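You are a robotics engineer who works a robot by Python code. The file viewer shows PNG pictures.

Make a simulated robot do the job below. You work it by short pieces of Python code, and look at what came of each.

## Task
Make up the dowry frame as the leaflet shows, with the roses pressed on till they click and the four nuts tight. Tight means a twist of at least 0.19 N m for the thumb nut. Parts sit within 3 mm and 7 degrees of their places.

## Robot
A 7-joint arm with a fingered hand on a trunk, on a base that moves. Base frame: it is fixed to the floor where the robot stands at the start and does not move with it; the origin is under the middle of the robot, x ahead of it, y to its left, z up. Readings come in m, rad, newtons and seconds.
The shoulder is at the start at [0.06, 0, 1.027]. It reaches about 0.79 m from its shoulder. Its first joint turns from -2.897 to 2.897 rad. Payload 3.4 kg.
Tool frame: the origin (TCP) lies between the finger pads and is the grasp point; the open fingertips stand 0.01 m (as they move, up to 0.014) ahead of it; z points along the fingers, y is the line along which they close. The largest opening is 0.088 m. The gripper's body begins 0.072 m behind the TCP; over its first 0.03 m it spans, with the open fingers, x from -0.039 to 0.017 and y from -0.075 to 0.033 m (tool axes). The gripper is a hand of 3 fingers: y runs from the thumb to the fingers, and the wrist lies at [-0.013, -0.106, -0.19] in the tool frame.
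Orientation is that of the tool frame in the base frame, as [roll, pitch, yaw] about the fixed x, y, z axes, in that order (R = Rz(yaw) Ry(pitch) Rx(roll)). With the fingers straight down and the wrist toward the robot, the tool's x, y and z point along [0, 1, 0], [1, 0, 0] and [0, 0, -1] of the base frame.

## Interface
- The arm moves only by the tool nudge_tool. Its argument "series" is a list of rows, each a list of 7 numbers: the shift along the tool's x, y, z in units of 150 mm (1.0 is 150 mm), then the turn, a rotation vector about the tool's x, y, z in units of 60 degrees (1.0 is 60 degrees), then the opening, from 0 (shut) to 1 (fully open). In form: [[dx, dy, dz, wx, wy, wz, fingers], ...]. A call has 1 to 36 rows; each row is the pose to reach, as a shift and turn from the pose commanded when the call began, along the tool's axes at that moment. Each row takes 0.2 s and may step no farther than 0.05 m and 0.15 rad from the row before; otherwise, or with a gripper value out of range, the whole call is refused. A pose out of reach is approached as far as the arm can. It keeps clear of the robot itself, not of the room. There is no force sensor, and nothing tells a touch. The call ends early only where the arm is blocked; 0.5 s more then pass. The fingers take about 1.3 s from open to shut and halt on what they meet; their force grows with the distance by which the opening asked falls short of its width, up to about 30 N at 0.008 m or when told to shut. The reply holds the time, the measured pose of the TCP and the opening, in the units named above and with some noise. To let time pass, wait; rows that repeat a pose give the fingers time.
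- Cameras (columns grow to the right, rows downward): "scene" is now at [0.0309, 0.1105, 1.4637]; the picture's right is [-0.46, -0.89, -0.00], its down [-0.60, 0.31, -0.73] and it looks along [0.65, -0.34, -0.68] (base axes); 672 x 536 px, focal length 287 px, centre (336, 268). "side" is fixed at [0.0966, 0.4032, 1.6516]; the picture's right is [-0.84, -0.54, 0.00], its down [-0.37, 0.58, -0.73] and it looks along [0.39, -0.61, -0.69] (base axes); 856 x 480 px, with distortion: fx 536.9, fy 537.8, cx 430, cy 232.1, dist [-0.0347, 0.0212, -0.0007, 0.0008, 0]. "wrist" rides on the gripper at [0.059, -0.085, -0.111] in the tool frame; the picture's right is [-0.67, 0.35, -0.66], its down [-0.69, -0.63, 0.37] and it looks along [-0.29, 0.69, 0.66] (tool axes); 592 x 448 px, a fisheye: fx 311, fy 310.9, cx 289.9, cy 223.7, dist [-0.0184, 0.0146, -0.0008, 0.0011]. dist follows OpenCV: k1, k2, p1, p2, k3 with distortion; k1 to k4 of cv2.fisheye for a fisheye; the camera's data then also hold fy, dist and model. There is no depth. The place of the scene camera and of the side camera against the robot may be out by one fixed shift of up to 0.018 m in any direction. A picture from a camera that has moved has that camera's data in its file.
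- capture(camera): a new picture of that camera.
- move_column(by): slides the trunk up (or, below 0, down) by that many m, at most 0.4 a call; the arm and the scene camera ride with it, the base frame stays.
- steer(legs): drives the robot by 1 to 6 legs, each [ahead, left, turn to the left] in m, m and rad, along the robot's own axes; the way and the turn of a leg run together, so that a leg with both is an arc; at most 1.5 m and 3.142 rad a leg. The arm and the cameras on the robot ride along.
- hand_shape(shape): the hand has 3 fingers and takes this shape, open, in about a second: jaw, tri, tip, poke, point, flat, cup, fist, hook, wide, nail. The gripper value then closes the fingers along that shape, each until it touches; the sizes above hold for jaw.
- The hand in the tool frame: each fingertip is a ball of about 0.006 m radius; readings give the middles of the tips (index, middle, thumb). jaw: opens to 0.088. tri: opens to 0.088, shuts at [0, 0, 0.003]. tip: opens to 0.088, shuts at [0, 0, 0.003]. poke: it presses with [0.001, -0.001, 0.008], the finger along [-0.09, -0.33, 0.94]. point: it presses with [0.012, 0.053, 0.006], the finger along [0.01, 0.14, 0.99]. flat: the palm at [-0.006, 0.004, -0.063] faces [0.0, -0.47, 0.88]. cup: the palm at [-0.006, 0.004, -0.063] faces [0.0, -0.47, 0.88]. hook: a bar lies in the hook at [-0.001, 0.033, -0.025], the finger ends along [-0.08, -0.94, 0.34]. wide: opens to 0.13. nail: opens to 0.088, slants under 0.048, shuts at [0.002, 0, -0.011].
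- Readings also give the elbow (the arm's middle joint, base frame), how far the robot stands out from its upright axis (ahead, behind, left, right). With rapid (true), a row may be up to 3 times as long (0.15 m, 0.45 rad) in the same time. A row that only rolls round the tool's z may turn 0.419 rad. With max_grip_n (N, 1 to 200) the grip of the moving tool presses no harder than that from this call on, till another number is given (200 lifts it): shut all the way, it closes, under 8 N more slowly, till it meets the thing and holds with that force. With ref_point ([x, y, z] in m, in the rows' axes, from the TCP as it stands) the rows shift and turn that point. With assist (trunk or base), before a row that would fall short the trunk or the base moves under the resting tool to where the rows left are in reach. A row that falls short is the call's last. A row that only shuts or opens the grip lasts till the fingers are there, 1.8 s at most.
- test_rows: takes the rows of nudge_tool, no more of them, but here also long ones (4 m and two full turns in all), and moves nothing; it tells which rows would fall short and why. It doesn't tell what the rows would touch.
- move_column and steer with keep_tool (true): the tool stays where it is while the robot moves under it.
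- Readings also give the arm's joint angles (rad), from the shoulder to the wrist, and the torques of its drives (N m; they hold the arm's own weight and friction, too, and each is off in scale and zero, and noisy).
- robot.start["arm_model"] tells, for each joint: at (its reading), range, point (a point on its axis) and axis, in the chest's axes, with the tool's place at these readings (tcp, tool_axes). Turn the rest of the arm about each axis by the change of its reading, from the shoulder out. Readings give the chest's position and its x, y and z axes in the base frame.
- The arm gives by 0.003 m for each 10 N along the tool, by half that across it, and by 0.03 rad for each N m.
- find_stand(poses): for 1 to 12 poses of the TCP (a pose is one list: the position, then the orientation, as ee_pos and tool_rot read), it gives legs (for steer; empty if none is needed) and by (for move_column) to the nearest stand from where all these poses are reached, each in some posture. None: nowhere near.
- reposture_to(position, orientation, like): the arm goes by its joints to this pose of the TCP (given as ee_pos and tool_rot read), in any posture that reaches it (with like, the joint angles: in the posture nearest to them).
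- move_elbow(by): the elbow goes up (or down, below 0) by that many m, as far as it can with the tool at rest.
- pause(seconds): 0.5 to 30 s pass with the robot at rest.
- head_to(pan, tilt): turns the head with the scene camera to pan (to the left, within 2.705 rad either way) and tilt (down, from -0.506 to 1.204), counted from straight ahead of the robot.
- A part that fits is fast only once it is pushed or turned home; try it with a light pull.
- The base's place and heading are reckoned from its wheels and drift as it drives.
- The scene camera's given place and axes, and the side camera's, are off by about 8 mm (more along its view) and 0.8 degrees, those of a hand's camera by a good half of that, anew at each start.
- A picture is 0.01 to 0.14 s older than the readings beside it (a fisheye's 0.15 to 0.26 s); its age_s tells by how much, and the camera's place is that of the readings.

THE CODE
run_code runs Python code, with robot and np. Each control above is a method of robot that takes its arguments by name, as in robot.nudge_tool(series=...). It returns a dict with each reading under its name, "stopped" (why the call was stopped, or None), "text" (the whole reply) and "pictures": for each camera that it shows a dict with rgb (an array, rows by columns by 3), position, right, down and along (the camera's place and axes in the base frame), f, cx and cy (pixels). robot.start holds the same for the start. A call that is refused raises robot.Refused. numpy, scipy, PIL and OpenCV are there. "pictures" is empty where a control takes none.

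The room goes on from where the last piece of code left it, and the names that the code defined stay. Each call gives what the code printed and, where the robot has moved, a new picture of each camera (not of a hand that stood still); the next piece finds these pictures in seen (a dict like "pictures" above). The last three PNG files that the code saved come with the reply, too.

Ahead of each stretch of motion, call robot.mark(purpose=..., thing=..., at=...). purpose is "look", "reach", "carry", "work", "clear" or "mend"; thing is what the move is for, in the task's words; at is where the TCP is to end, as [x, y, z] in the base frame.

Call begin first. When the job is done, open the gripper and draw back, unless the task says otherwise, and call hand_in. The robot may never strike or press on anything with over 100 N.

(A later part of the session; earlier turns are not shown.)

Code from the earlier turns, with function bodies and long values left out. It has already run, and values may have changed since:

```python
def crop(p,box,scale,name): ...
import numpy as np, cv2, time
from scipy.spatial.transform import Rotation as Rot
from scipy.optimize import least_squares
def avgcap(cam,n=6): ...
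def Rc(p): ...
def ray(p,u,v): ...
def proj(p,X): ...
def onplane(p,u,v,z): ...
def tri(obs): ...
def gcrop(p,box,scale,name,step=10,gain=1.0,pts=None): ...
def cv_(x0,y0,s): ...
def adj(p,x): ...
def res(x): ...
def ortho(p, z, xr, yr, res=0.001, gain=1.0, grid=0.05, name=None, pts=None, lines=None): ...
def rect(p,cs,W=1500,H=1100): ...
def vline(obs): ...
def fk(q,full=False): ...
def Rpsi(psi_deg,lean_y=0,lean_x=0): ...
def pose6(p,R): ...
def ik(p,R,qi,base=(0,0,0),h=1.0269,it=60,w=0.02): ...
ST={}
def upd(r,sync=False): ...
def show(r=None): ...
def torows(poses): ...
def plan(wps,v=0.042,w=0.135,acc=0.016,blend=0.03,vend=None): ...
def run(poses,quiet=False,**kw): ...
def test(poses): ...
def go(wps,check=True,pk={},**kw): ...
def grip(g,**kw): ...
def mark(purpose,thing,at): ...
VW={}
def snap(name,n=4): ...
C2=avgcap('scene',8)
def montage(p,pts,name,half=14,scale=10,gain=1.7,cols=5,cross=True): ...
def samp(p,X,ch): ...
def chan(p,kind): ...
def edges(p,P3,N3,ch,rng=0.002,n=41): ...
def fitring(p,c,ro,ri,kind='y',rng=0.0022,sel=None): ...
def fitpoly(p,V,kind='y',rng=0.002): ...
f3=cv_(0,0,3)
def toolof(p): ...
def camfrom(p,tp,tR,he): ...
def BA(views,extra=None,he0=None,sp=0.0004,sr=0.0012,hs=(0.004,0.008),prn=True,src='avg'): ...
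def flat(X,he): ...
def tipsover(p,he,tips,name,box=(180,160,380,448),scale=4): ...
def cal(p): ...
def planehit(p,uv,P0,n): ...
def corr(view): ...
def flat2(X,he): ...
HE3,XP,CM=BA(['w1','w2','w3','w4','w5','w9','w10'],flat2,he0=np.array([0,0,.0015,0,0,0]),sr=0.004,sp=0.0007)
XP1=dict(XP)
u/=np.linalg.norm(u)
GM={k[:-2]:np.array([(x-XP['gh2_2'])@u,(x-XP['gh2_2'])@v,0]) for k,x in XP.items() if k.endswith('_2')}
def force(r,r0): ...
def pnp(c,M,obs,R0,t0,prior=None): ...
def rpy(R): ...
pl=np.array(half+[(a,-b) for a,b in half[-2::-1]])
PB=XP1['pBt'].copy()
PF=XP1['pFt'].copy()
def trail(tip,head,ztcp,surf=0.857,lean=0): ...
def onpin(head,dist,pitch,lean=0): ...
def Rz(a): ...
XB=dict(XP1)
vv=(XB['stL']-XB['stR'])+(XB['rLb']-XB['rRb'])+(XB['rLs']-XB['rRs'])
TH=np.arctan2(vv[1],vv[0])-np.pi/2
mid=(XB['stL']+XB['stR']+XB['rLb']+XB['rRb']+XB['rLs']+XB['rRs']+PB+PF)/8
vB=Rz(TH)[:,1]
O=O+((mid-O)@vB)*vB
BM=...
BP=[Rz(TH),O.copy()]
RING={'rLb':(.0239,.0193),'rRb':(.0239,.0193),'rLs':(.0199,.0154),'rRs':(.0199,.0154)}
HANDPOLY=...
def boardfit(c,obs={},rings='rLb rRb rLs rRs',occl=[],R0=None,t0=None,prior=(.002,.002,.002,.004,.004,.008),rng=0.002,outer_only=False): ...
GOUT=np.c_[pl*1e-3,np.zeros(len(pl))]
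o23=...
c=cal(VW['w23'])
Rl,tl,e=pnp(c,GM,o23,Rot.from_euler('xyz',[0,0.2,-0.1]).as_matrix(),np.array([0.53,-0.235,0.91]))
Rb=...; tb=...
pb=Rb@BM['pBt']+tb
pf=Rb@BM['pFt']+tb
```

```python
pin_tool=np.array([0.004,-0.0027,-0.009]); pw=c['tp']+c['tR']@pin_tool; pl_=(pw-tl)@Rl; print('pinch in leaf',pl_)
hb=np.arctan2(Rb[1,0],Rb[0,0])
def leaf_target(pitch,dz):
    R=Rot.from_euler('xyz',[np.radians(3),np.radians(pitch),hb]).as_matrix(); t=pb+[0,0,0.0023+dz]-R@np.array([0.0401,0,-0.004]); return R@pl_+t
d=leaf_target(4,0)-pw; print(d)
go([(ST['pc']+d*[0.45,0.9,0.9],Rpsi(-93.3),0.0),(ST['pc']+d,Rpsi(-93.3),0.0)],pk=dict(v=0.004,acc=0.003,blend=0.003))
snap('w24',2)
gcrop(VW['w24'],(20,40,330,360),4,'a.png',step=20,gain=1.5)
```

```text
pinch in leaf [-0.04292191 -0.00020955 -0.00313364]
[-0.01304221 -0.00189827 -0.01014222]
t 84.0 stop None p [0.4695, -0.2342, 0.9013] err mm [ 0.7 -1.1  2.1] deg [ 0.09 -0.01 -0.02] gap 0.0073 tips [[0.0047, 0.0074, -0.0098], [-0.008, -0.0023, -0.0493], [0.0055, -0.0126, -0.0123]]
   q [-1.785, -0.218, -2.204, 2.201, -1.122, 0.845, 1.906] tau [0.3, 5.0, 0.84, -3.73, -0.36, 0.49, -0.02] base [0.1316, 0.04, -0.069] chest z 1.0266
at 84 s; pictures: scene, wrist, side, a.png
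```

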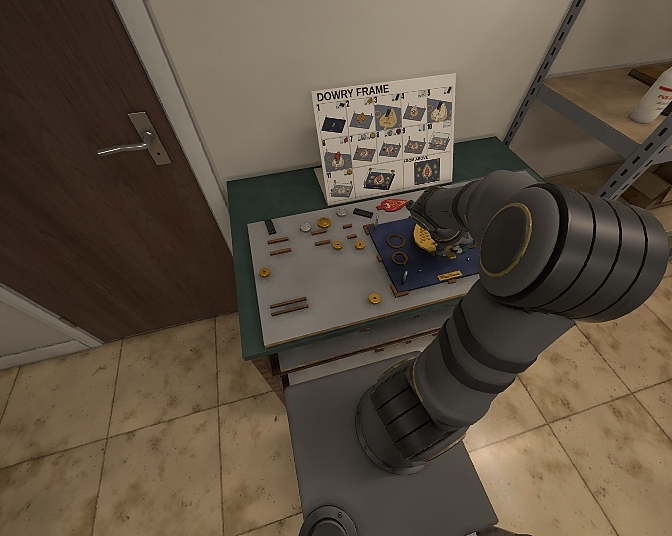

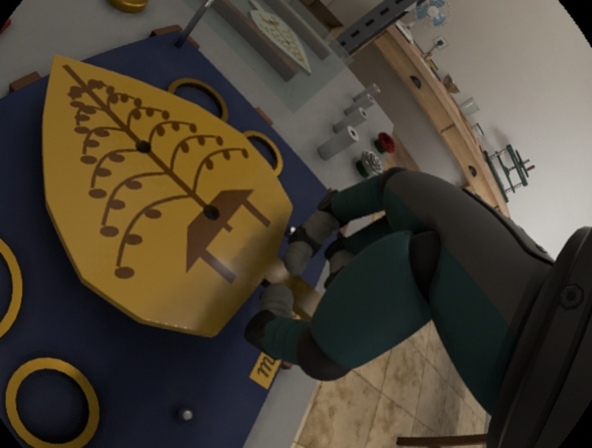

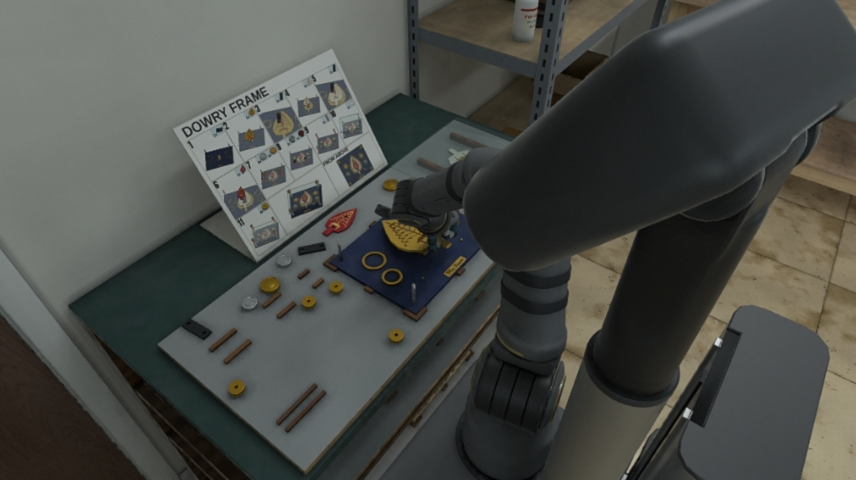

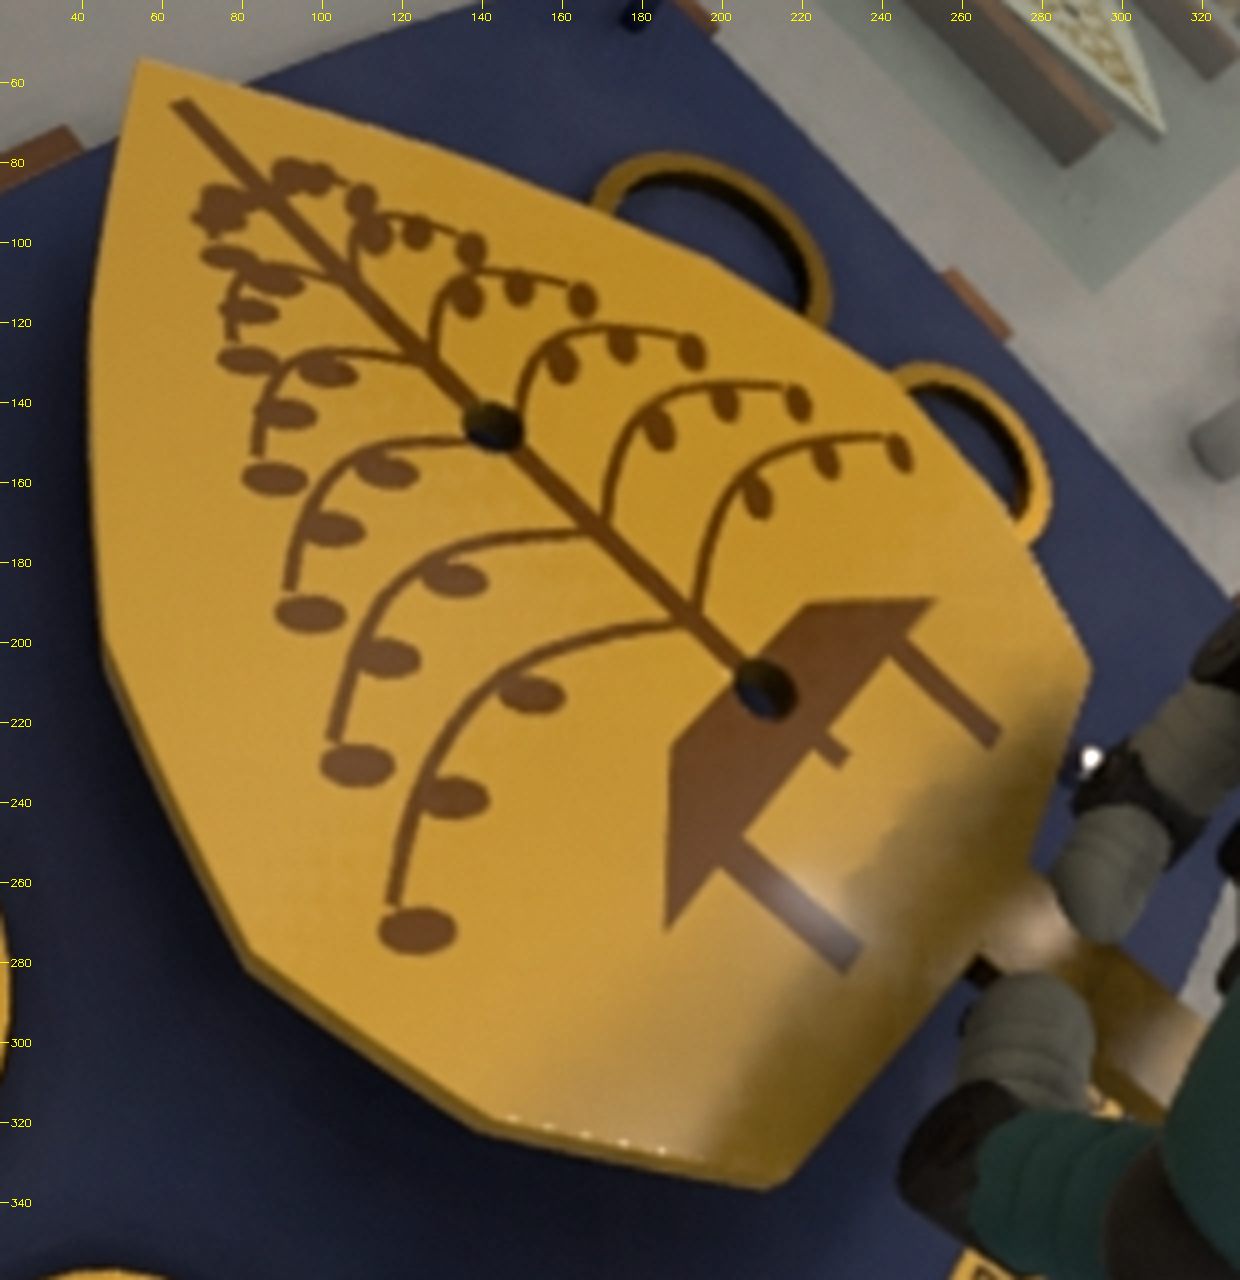

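```python
def hp(p,kind='R',s=0.7,S=7):
    f=np.log(np.maximum(chan(p,kind),0)+8); return (cv2.GaussianBlur(f,(0,0),s)-cv2.GaussianBlur(f,(0,0),S)).astype(np.float32)
def mktmpl(c,R,t,outl,holes,kind='R',step=0.0005,margin=0.004):
    lo=outl.min(0); hi=outl.max(0); S,T=np.meshgrid(np.arange(lo[0],hi[0],step),np.arange(lo[1],hi[1],step)); M=np.stack([S,T,0*S],-1)
    f=np.log(np.maximum(samp(c,M@R.T+t,chan(c,kind)),0)+8).astype(np.float32)
    poly=np.float32(outl[:,:2]*1e3); ins=np.array([cv2.pointPolygonTest(poly,(float(a*1e3),float(b*1e3)),True) for a,b in zip(S.ravel(),T.ravel())]).reshape(S.shape)>margin*1e3
    for hx in holes: ins&=np.hypot(S-hx[0],T-hx[1])>0.005
    return dict(M=M,f=f,mask=ins,kind=kind)
def nrm(f,m):
    m=m.astype(np.float32); g=lambda a,s:cv2.GaussianBlur(a*m,(0,0),s)/np.maximum(cv2.GaussianBlur(m,(0,0),s),1e-3)
    d=g(f,1.0)-g(f,8); return d/np.sqrt(g(d*d,14)+0.03**2)
def track(c,T,R0,t0,prior=(.01,.01,.01,.1,.1,.1),extra_occl=None):
    ch=chan(c,T['kind']); uv=proj(c,T['M']@R0.T+t0); hm=np.zeros(ch.shape,np.uint8); cv2.fillPoly(hm,[np.int32(HANDPOLY if extra_occl is None else extra_occl)],1)
    ui=np.clip(np.round(uv).astype(int),0,[591,447]); m=T['mask']&(hm[ui[...,1],ui[...,0]]==0)&(uv[...,0]>2)&(uv[...,1]>2)&(uv[...,1]<445)
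    a=nrm(T['f'],m); cen=T['M'][m].mean(0); prior=np.array(prior); x=np.zeros(6)
    def pose(x):
        R=Rot.from_rotvec(x[3:]).as_matrix()@R0; return R,t0+R0@cen-R@cen+x[:3]
    for blur in(2.5,0):
        bl=(lambda z:cv2.GaussianBlur(z,(0,0),blur)) if blur else (lambda z:z); ab=bl(a)
        def res(x):
            R,t=pose(x); f=np.log(np.maximum(samp(c,T['M']@R.T+t,ch),0)+8).astype(np.float32)
            return np.r_[((bl(nrm(f,m))-ab)[m])[::2]*0.3,x/prior]
        def jac(x):
            J=[]
            for i in range(6):
                e=np.zeros(6); e[i]=2e-4 if i<3 else 4e-3; J.append((res(x+e)-res(x-e))/(2*e[i]))
            return np.array(J).T
        s=least_squares(res,x,jac=jac,loss='soft_l1',f_scale=0.2,x_scale=[1e-3]*3+[2e-2]*3,max_nfev=25); x=s.x
    R,t=pose(x); print('track rms',np.round(np.sqrt(np.mean(s.fun[:-6]**2))/0.3,2),'moved',np.round(x*1e3,1))
    return R,t
c10=CM['w10']; R10=np.array([u if False else (XP1['gtip_2']-(XP1['gsL_2']+XP1['gsR_2'])/2)*[1,1,0]]); R10=Rz(np.arctan2(R10[0,1],R10[0,0]))
GT=mktmpl(c10,R10,XP1['gh2_2'],GOUT,[(0,0),(0.0401,0)])
k4=cv_(20,40,4)
o24={k:k4(*v) for k,v in dict(gtip=(138,58),gh1=(493,426),gh2=(765,689),gv1R=(1094,667),gnL=(975,955),gv2L=(478,1116),gv3L=(245,948),grR=(940,598),grL=(665,936)).items()}
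c=cal(VW['w24'])
Rl,tl,e=pnp(c,GM,o24,Rot.from_euler('xyz',[0,0.1,-0.1]).as_matrix(),np.array([0.52,-0.235,0.91])); print(rpy(Rl),tl)
def pinrep(c,Rl,tl,Rb,tb):
    pb=Rb@BM['pBt']+tb; pf=Rb@BM['pFt']+tb
    print('leaf',rpy(Rl),np.round(tl,4),'pins in leaf',np.round((pb-tl)@Rl*1e3,1),np.round((pf-tl)@Rl*1e3,1)); return pb,pf
Rb,tb=boardfit(c,occl=[proj(c,GOUT@Rl.T+tl)],R0=Rb,t0=tb)
pinrep(c,Rl,tl,Rb,tb)
Rl,tl=track(c,GT,Rl,tl); pb,pf=pinrep(c,Rl,tl,Rb,tb)
```

```text
[ 3.78  5.16 -5.09] [ 0.51666641 -0.23406938  0.90904147]
board shift [-2.  -0.9  1.1  1.7 -1.8 -0.7] edge pts 188 med px 0.21 {}
leaf [ 3.78  5.16 -5.09] [ 0.5167 -0.2341  0.909 ] pins in leaf [37.3  1.  -5.3] [-2.7 -0.2 -9. ]
track rms 0.37 moved [-0.1 -0.1  0.   7.2 -7.   7.5]
leaf [ 4.23  4.8  -4.62] [ 0.5165 -0.2343  0.9089] pins in leaf [37.4  0.9 -5.4] [-2.7  0.1 -8.9]
at 84 s; pictures: none, as the robot has not moved
```

```python
go([(ST['pc']+[-0.0029,0.0006,-0.002],None,0.0)],pk=dict(v=0.002,acc=0.003))
snap('w25',2)
c=cal(VW['w25']); Rl,tl=track(c,GT,Rl,tl+[-0.002,0,-0.002]); Rb,tb=boardfit(c,occl=[proj(c,GOUT@Rl.T+tl)],R0=Rb,t0=tb); pb,pf=pinrep(c,Rl,tl,Rb,tb)
gcrop(VW['w25'],(100,100,320,320),5,'a.png',step=20,gain=1.8,pts=proj(c,np.array([pb,pf])))
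```

```text
t 84.7 stop None p [0.4678, -0.2329, 0.8965] err mm [ 1.9 -0.4 -0.7] deg [ 0.1   0.11 -0.02] gap 0.0073 tips [[0.0047, 0.0074, -0.0098], [-0.008, -0.0023, -0.0493], [0.0061, -0.0121, -0.0122]]
   q [-1.784, -0.218, -2.204, 2.213, -1.133, 0.838, 1.918] tau [1.17, 5.59, -0.21, -2.78, -0.33, 1.09, -0.02] base [0.1316, 0.04, -0.069] chest z 1.0278
track rms 1.09 moved [  -0.2    1.5   -2.8 -137.2  -97.5   12.9]
board shift [ 0.2  0.1 -1.4  1.3  0.5 -1.2] edge pts 164 med px 0.18 {}
leaf [-3.19 -1.38 -4.11] [ 0.5142 -0.233   0.9014] pins in leaf [39.4  0.1 -3.2] [-0.8 -0.1 -2.4]
at 85 s; pictures: scene, wrist, side, a.png
```

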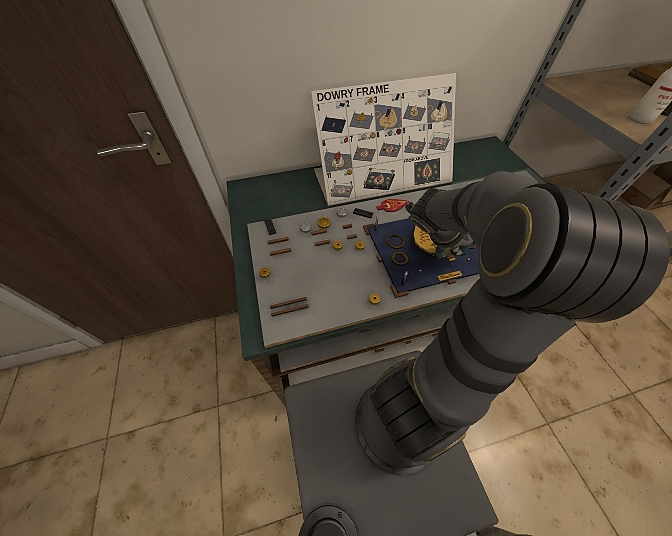

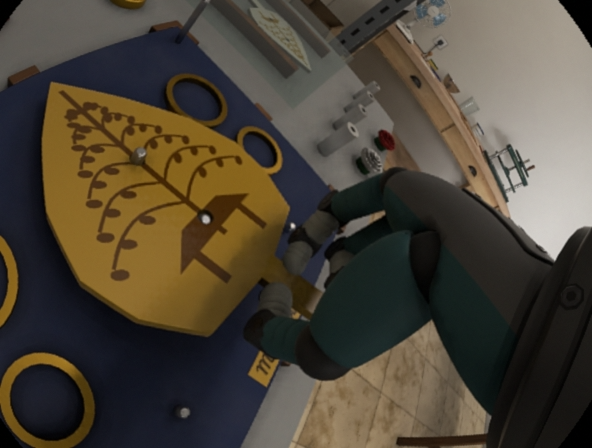

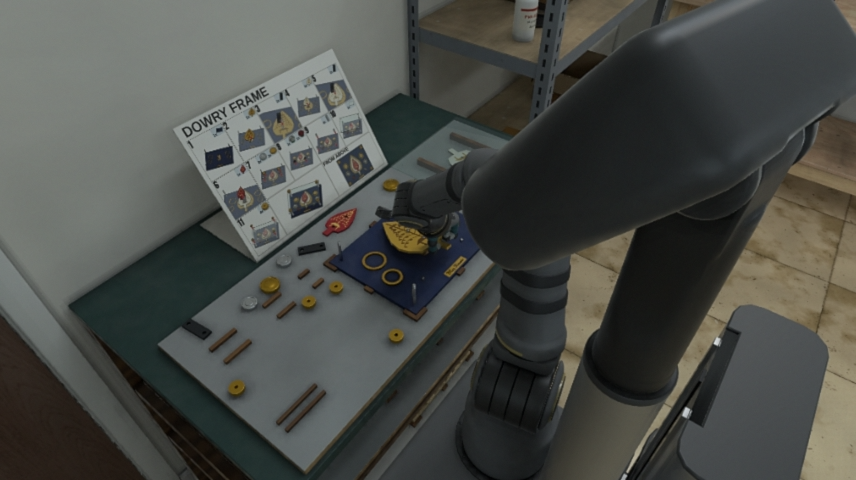

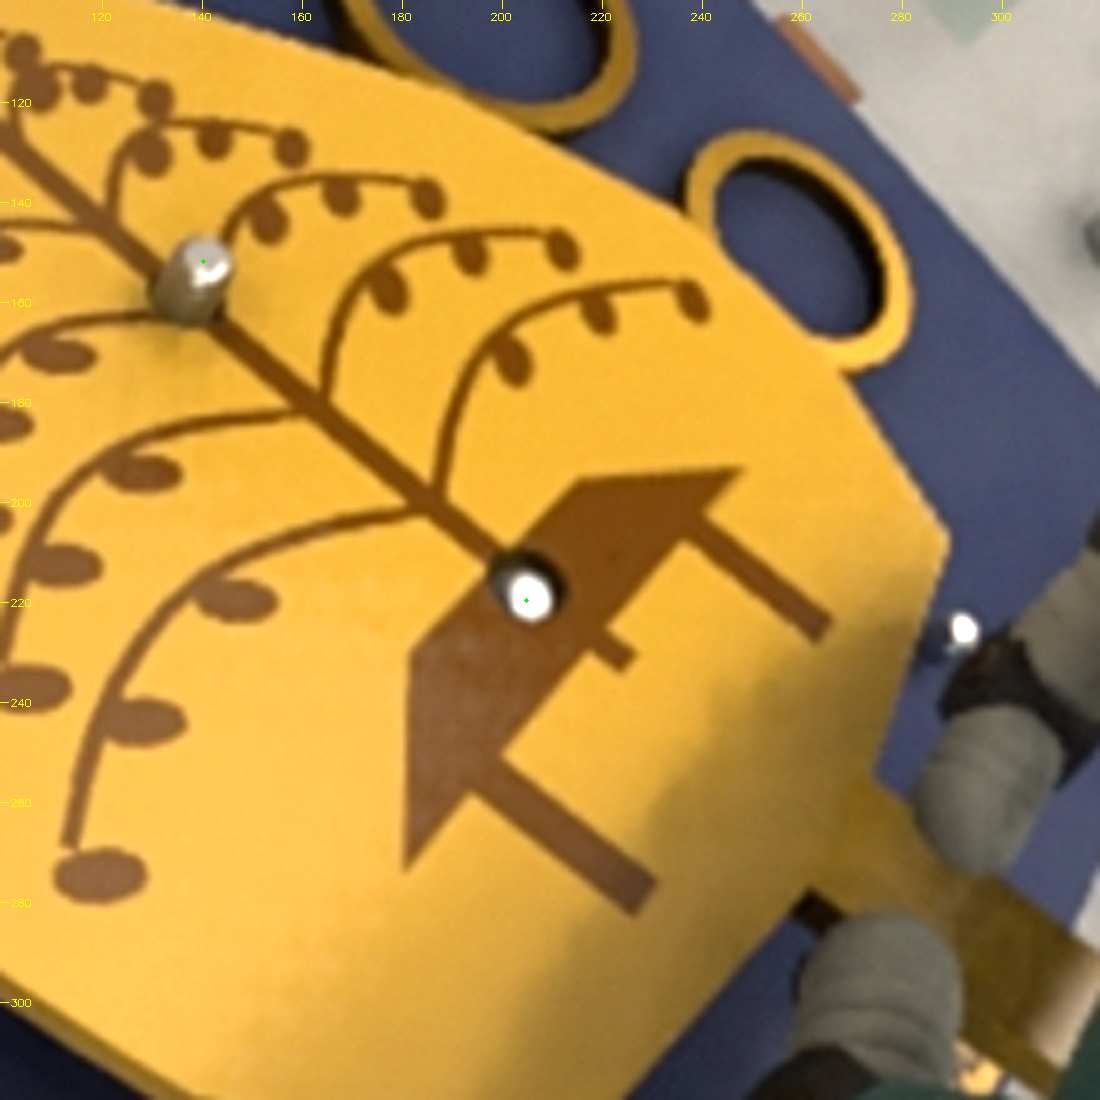

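```python
r0=ST['r']
go([(ST['pc']+[-0.0005,0,-0.012],None,0.0),(ST['pc']+[-0.001,0,-0.031],None,0.0)],pk=dict(v=0.005,acc=0.003)); print(force(ST['r'],r0))
snap('w26',2)
gcrop(VW['w26'],(20,20,340,360),3,'a.png',step=20,gain=1.6)
```

```text
t 86.7 stop None p [0.4663, -0.2329, 0.8669] err mm [ 1.4 -0.4  0.7] deg [0.1  0.11 0.03] gap 0.0073 tips [[0.0047, 0.0074, -0.0098], [-0.008, -0.0023, -0.0493], [0.0046, -0.0116, -0.0119]]
   q [-1.773, -0.349, -2.189, 2.238, -1.316, 0.873, 2.073] tau [0.63, 5.16, 0.25, -2.35, -0.14, 0.99, -0.02] base [0.1316, 0.04, -0.069] chest z 1.0274
[ 0.11085925 -1.59214817 -0.08681949]
at 87 s; pictures: scene, wrist, side, a.png
```

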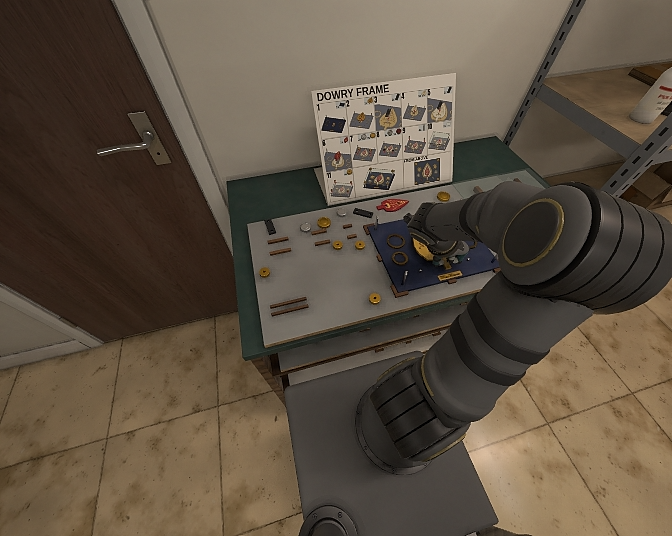

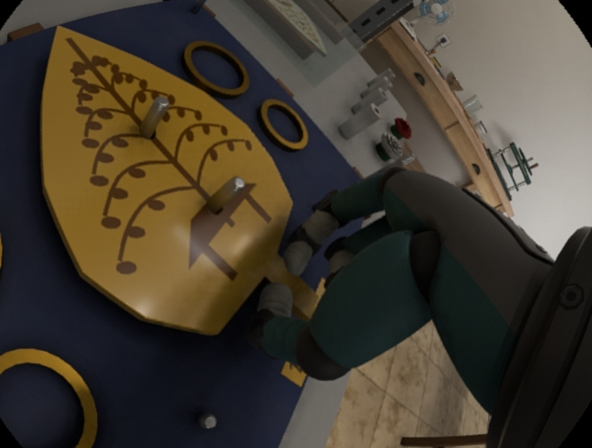

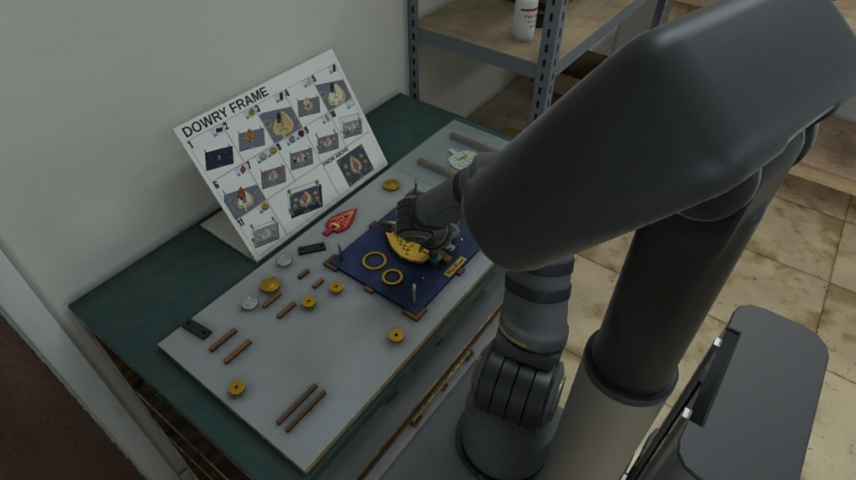

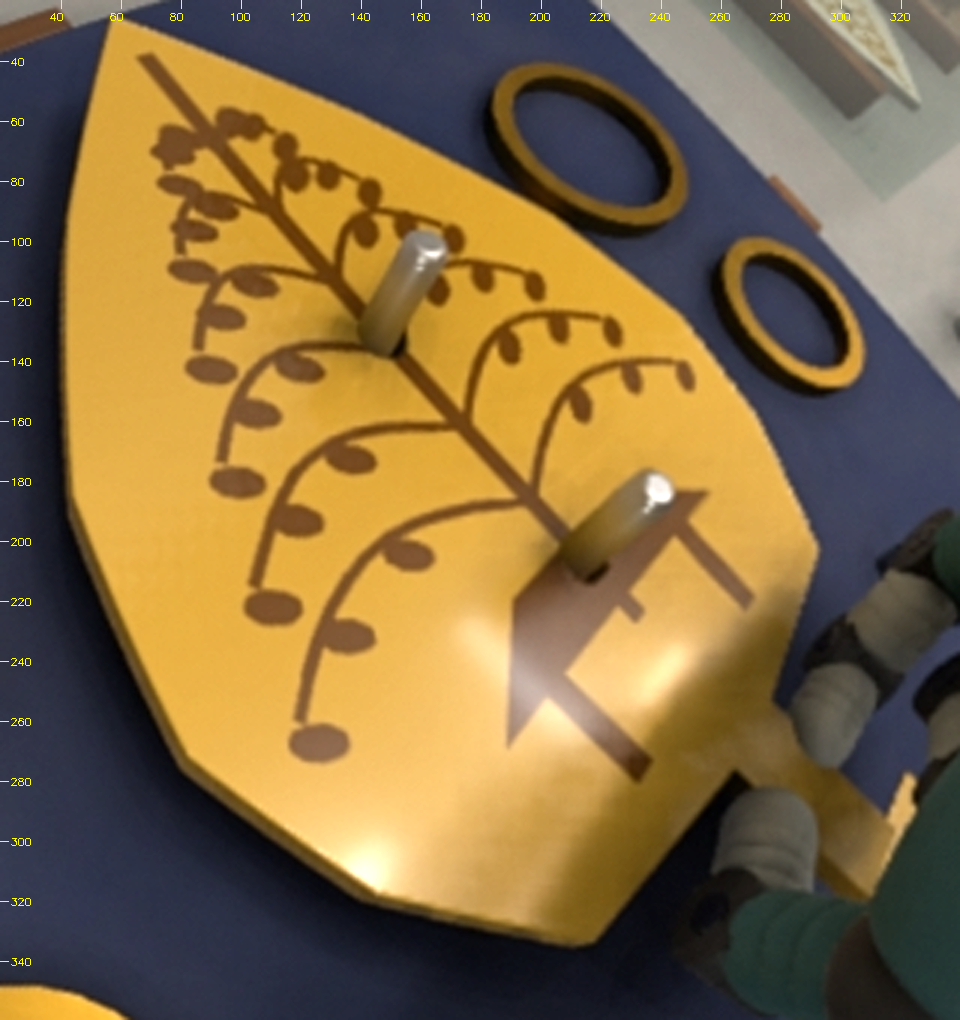

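```python
go([(ST['pc']+[0,0,-0.002],None,0.0)],check=False)
mark('clear','gold leaf',ST['pc']+[0,0,0.07])
grip(0.33)
gcrop(VW['w21'],(180,10,260,80),12,'a.png',step=10,gain=2.2)
gcrop(VW['w1'],(110,15,150,45),24,'b.png',step=5,gain=2.2)
gcrop(C2,(255,208,290,242),24,'c.png',step=5,gain=1.8)
for psi in(86,):
    ps=plan([(ST['pc']+[0,0,0.075],None,0.35),([0.56,-0.12,0.965],Rpsi(-40),0.35),([0.66,0.02,0.95],Rpsi(30),0.35),([0.748,0.148,0.90],Rpsi(psi),0.35),([0.748,0.148,0.85],Rpsi(psi),0.35)]); test(ps)
```

```text
t 87.2 stop None p [0.4664, -0.2328, 0.8636] err mm [ 1.5 -0.3 -0.6] deg [0.1  0.11 0.03] gap 0.0073 tips [[0.0047, 0.0074, -0.0098], [-0.008, -0.0023, -0.0493], [0.0046, -0.0116, -0.0119]]
   q [-1.777, -0.358, -2.192, 2.238, -1.326, 0.873, 2.08] tau [0.78, 5.26, 0.0, -2.2, -0.14, 1.16, -0.03] base [0.1316, 0.0401, -0.069] chest z 1.0274
t 88.7 stop None p [0.4642, -0.2332, 0.864] err mm [-0.7 -0.7 -0.2] deg [ 0.1   0.11 -0.02] gap 0.0292 tips [[0.0008, 0.0208, -0.0099], [-0.0081, -0.0034, -0.0405], [0.0017, -0.0225, -0.0107]]
   q [-1.777, -0.358, -2.192, 2.241, -1.328, 0.873, 2.084] tau [-0.14, 5.85, 1.83, -3.54, -0.32, 0.2, 0.03] base [0.1316, 0.04, -0.069] chest z 1.0265
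29 rows: every row is in reach
fingertips at the last pose, as now bent (base frame): [[0.75, 0.168, 0.86], [0.757, 0.144, 0.89], [0.746, 0.126, 0.861]]
at 89 s; pictures: scene, wrist, side, a.png, b.png, c.png
```

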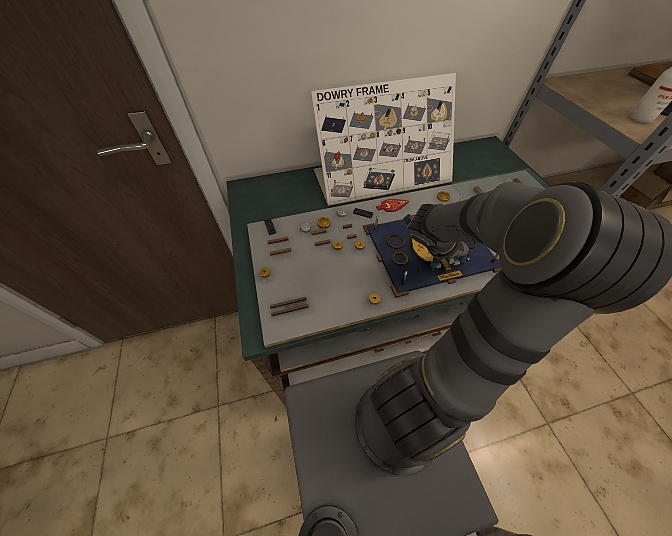

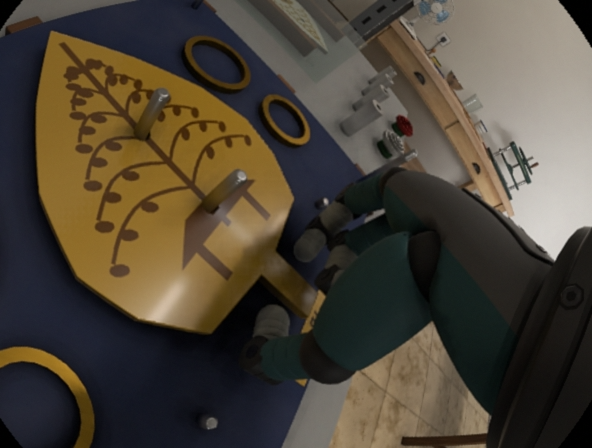

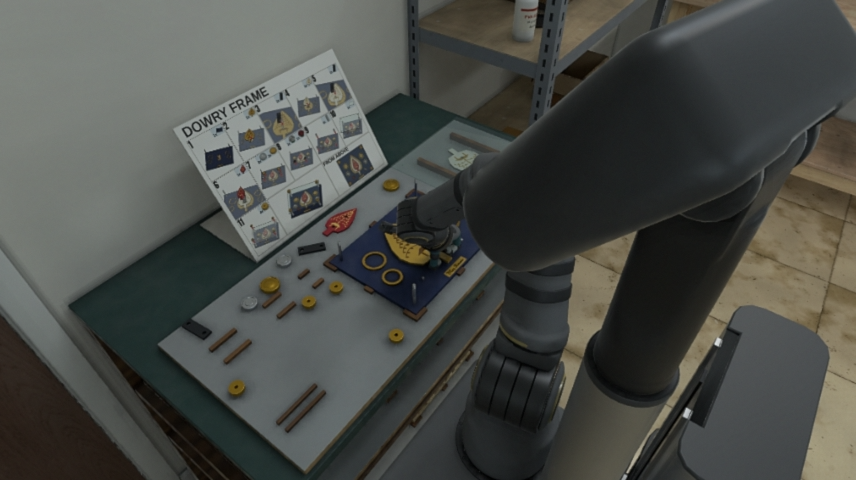

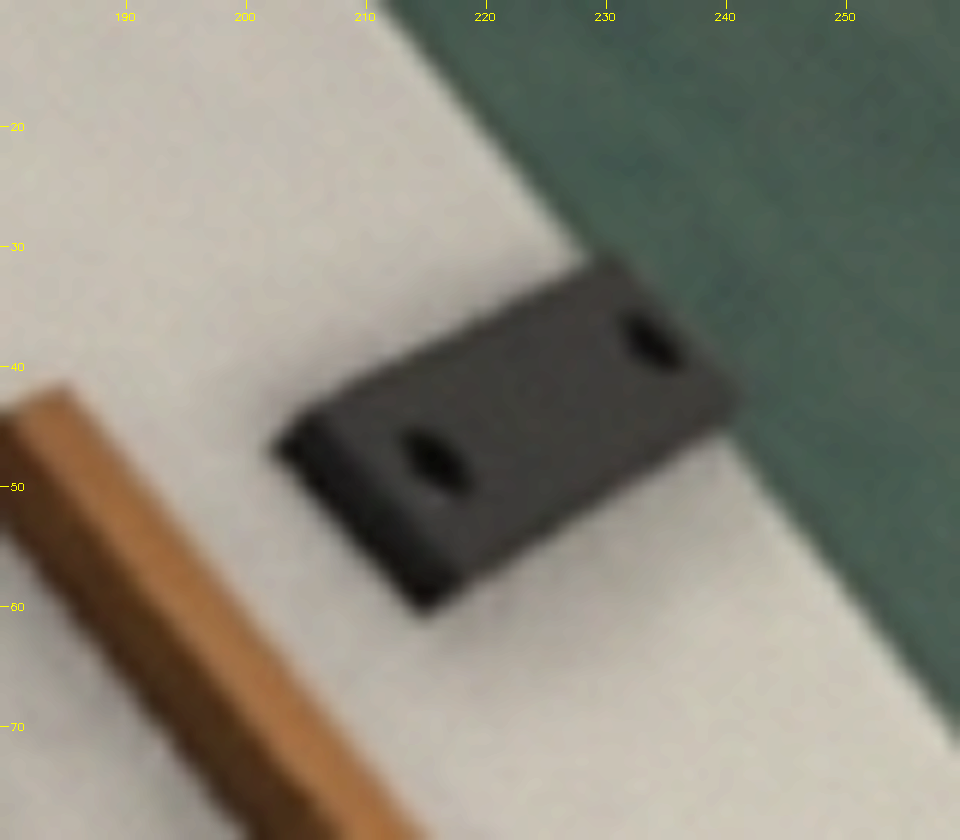

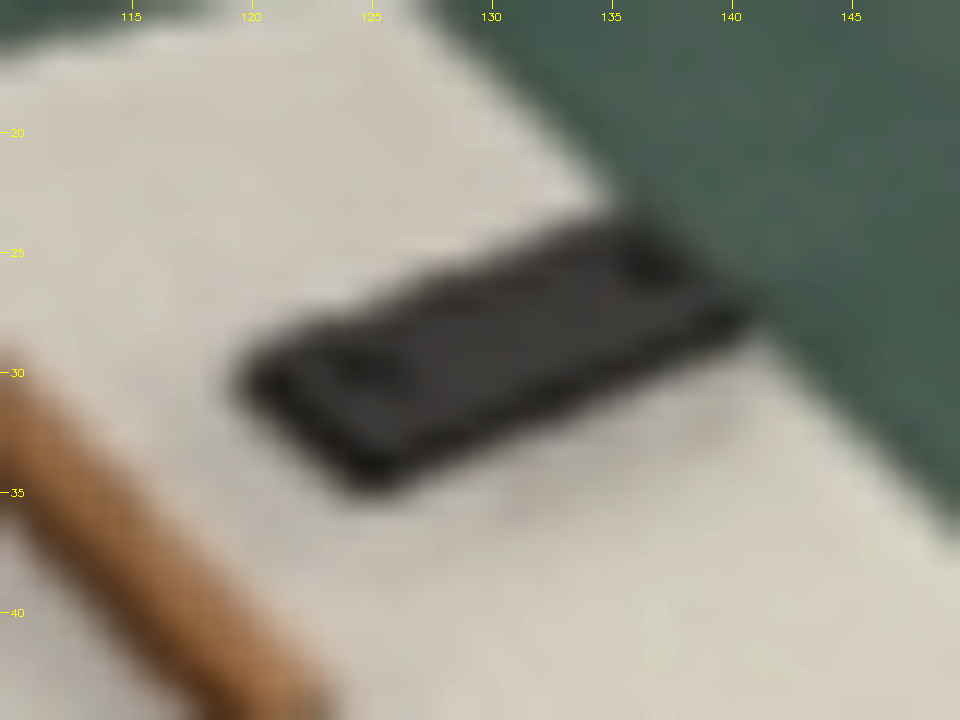

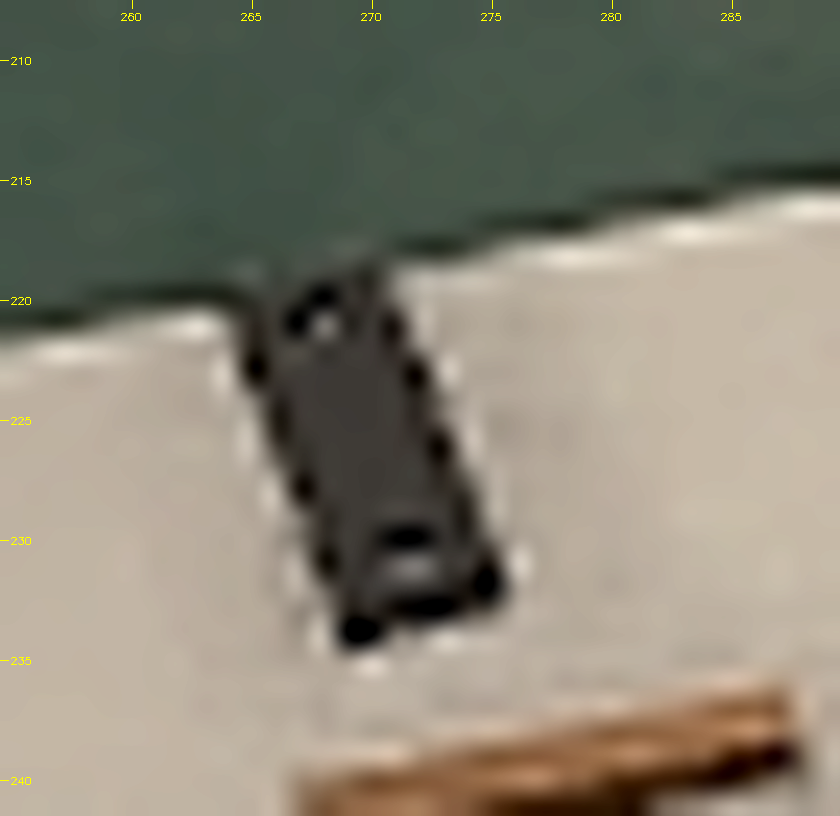

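```python
k=cv_(180,10,12); c=cal(VW['w21'])
h1=onplane(c,*k(437,461),0.861); h2=onplane(c,*k(651,342),0.861); print(h1,h2,np.linalg.norm(h1-h2),np.degrees(np.arctan2(*(h2-h1)[[1,0]])))
print([np.round(onplane(c,*k(*uv),0.861),4) for uv in((322,403),(462,577),(745,392),(612,252))])
sp=(h1+h2)/2; hd=np.degrees(np.arctan2(*(h2-h1)[[1,0]]))
mark('reach','spacer',[sp[0],sp[1],0.851])
go([(ST['pc']+[0,0,0.075],None,0.35),([0.56,-0.12,0.965],Rpsi(-40),0.35),([0.66,0.02,0.94],Rpsi(30),0.35),([sp[0]-0.003,sp[1],0.895],Rpsi(90+hd),0.35),([sp[0],sp[1],0.872],Rpsi(90+hd),0.35)])
robot.pause(seconds=0.5); snap('w27',3)
gcrop(VW['w27'],(160,180,360,380),5,'a.png',step=20,gain=2.0)
```

```text
[0.73095522 0.15007018 0.861     ] [0.77100347 0.15226311 0.861     ] 0.04010824659196283 3.134234897586873
[array([0.7236, 0.159 , 0.861 ]), array([0.7228, 0.14  , 0.861 ]), array([0.7786, 0.144 , 0.861 ]), array([0.7763, 0.1622, 0.861 ])]
NOT RUN: would fall short: row 27, 28, 29 (row 27: joint 1 at its end (1 is at the shoulder); short by 0.006 m and 0.035 rad; no clear posture reaches the last pose from here; it does with the base 0.1 m ahead and 0.0 to the left; it does with the tool turned by [0.017, -0.262, 0.0] rad about the base axes; with assist the robot looks for a place from which the rows are in reach)
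fingertips at the last pose, as now bent (base frame): [[0.75, 0.171, 0.882], [0.76, 0.148, 0.912], [0.751, 0.128, 0.883]]
Traceback (most recent call last):
  File "code57", line 7, in <module>
    go([(ST['pc']+[0,0,0.075],None,0.35),([0.56,-0.12,0.965],Rpsi(-40),0.35),([0.66,0.02,0.94],Rpsi(30),0.35),([sp[0]-0.003,sp[1],0.895],Rpsi(90+hd),0.35),([sp[0],sp[1],0.872],Rpsi(90+hd),0.35)])
    ~~^^^^^^^^^^^^^^^^^^^^^^^^^^^^^^^^^^^^^^^^^^^^^^^^^^^^^^^^^^^^^^^^^^^^^^^^^^^^^^^^^^^^^^^^^^^^^^^^^^^^^^^^^^^^^^^^^^^^^^^^^^^^^^^^^^^^^^^^^^^^^^^^^^^^^^^^^^^^^^^^^^^^^^^^^^^^^^^^^^^^^^^^^^^^^
  File "code11", line 63, in go
    if not t.startswith('every row'): print('NOT RUN:',t); raise RuntimeError('reach')
                                                           ^^^^^^^^^^^^^^^^^^^^^^^^^^^
RuntimeError: reach
at 89 s; pictures: scene, wrist, side
```

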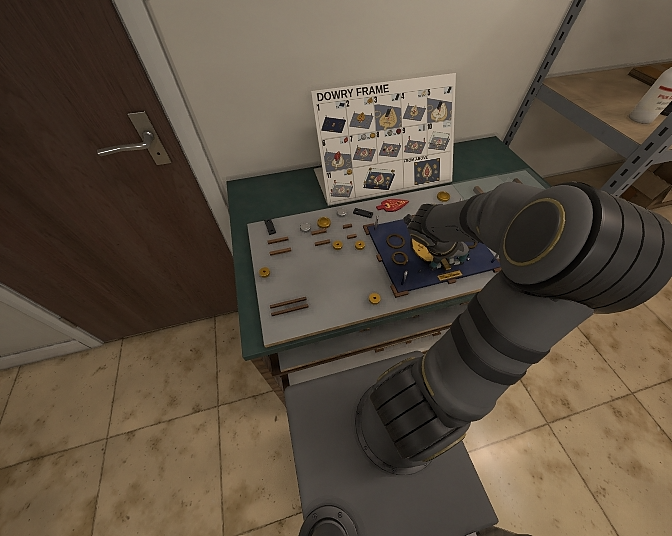

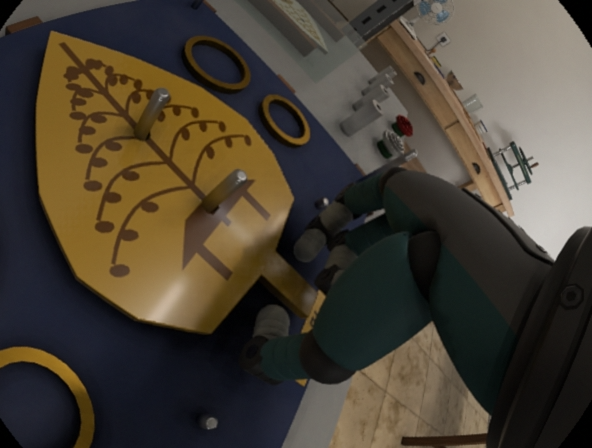

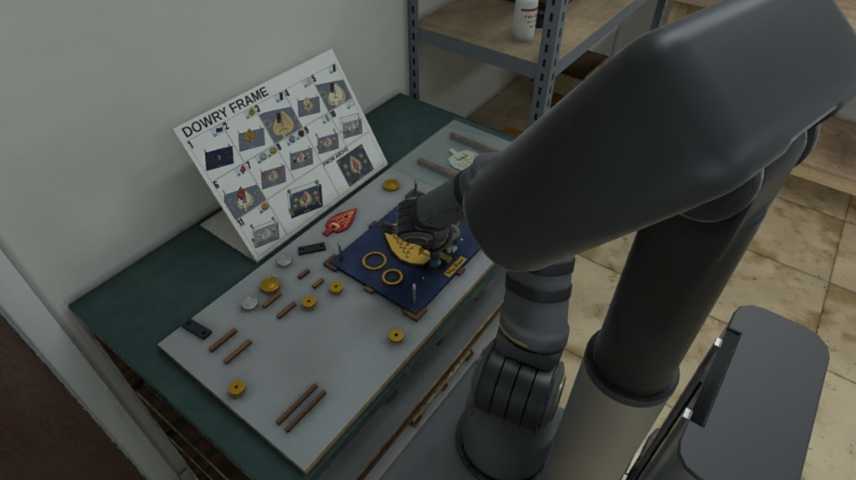

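```python
def base(): 
    r=ST['r']; A=np.array(r['chest axes']).T; return A,np.array(r['chest position'])
def fkw(q,full=False):
    A,c0=base(); p,R,pts,axs=fk(q,True); return (A@p+c0,A@R,pts@A.T+c0) if full else (A@p+c0,A@R)
def ikw(p,R,qi):
    A,c0=base(); return ik(A.T@(np.array(p)-c0),A.T@R,qi,base=(0.003,0,0),h=0,it=200)
qa,e=ikw([0.48,-0.225,0.975],Rpsi(-85),ST['q']); print(np.round(qa,2),e)
pH=np.array([0.70,0.11,0.96]); RH=Rpsi(75,lean_y=-4); print('wrist',pH+RH@[-0.013,-0.106,-0.19])
qb,e=ikw(pH,RH,[-0.3,0.7,-0.3,1.0,0.6,1.5,-2.0]); print(np.round(qb,2),e)
for s in np.linspace(0,1,11):
    p,R,pts=fkw(qa+(qb-qa)*s,True); print(np.round(p,3),np.round(R[:,2],2),np.round(pts[3],2),np.round(pts[5],2))
print(ikw([0.751,0.151,0.85],Rpsi(91,lean_y=-4),qb))
```

```text
[-1.52  0.12 -2.02  2.14 -0.61  0.74  1.32] 0.0001410388368657207
wrist [0.67228951 0.00768573 1.150444  ]
[-0.22  0.62 -0.3   1.31  0.87  1.19 -1.74] 1.4162348516900846e-05
[ 0.48  -0.225  0.975] [-0. -0. -1.] [0.22 0.05 1.29] [ 0.46 -0.12  1.16]
[ 0.502 -0.203  0.993] [-0.1  -0.   -0.99] [0.23 0.06 1.28] [ 0.48 -0.1   1.19]
[ 0.524 -0.177  1.004] [-0.21 -0.02 -0.98] [0.24 0.07 1.28] [ 0.5  -0.09  1.2 ]
[ 0.546 -0.147  1.008] [-0.3  -0.06 -0.95] [0.26 0.08 1.28] [ 0.52 -0.07  1.21]
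[ 0.569 -0.115  1.005] [-0.37 -0.12 -0.92] [0.27 0.09 1.27] [ 0.55 -0.05  1.21]
[ 0.591 -0.081  0.996] [-0.41 -0.18 -0.89] [0.29 0.09 1.26] [ 0.57 -0.03  1.21]
[ 0.613 -0.045  0.983] [-0.41 -0.24 -0.88] [0.31 0.09 1.26] [ 0.6  -0.02  1.2 ]
[ 0.634 -0.007  0.969] [-0.35 -0.27 -0.9 ] [0.32 0.08 1.25] [ 0.62 -0.    1.19]
[0.655 0.032 0.958] [-0.25 -0.26 -0.93] [0.34 0.08 1.24] [0.64 0.   1.17]
[0.677 0.071 0.953] [-0.11 -0.17 -0.98] [0.36 0.07 1.23] [0.66 0.01 1.16]
[0.7  0.11 0.96] [ 0.07 -0.02 -1.  ] [0.37 0.05 1.22] [0.67 0.01 1.15]
(array([-0.1688251 ,  1.17502239, -0.21504184,  0.69747801,  0.87903253,
        1.32566042, -1.84159493]), np.float64(4.532812098941983e-05))
at 89 s; pictures: none, as the robot has not moved
```

```python
def repost(p,R,like):
    r=robot.reposture_to(position=[float(x) for x in p],orientation=[float(x) for x in Rot.from_matrix(R).as_euler('xyz')],like=[float(x) for x in like])
    upd(r); ST['pc']=np.array(p,float); ST['Rc']=R; show()
    if r['stopped']: upd(r,True)
    return r
mark('reach','spacer',[sp[0],sp[1],0.851])
go([(ST['pc']+[0,0,0.05],None,0.35),([0.48,-0.225,0.975],Rpsi(-85),0.35)])
repost(pH,RH,qb)
go([([sp[0]-0.003,sp[1]-0.002,0.895],Rpsi(89+hd,lean_y=-4),0.35),([sp[0],sp[1],0.870],Rpsi(89+hd,lean_y=-4),0.35)])
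robot.pause(seconds=0.5); snap('w27',3)
gcrop(VW['w27'],(160,180,360,380),5,'a.png',step=20,gain=2.0)
```

```text
t 90.2 stop None p [0.4805, -0.2241, 0.9751] err mm [0.5 0.9 0.1] deg [-0.14 -0.13  0.27] gap 0.0308 tips [[0.001, 0.0224, -0.0101], [-0.0081, -0.0034, -0.0405], [0.0003, -0.0219, -0.0107]]
   q [-1.52, 0.126, -2.021, 2.138, -0.602, 0.737, 1.316] tau [-0.56, 2.26, -0.78, -4.79, -0.22, -0.24, 0.0] base [0.1316, 0.04, -0.069] chest z 1.0265
t 93.6 stop None p [0.7003, 0.1115, 0.9609] err mm [0.3 1.5 0.9] deg [-0.18 -0.08 -0.06] gap 0.0308 tips [[0.001, 0.0224, -0.0101], [-0.0081, -0.0034, -0.0405], [0.0003, -0.0219, -0.0107]]
   q [-0.218, 0.625, -0.3, 1.302, 0.874, 1.192, -1.742] tau [-0.54, -11.61, -0.62, -4.38, 0.37, 0.01, 0.08] base [0.1316, 0.04, -0.069] chest z 1.0272
t 95.6 stop None p [0.7505, 0.1523, 0.8701] err mm [-0.5  1.1  0.1] deg [-0.26  0.04 -0.11] gap 0.0308 tips [[0.001, 0.0224, -0.0101], [-0.0081, -0.0034, -0.0405], [0.0003, -0.0219, -0.0107]]
   q [-0.162, 1.154, -0.195, 0.667, 0.845, 1.365, -1.815] tau [-0.02, -14.53, -0.12, -4.45, 0.43, 0.05, -0.02] base [0.1316, 0.04, -0.069] chest z 1.0271
at 96 s; pictures: scene, wrist, side, a.png
```

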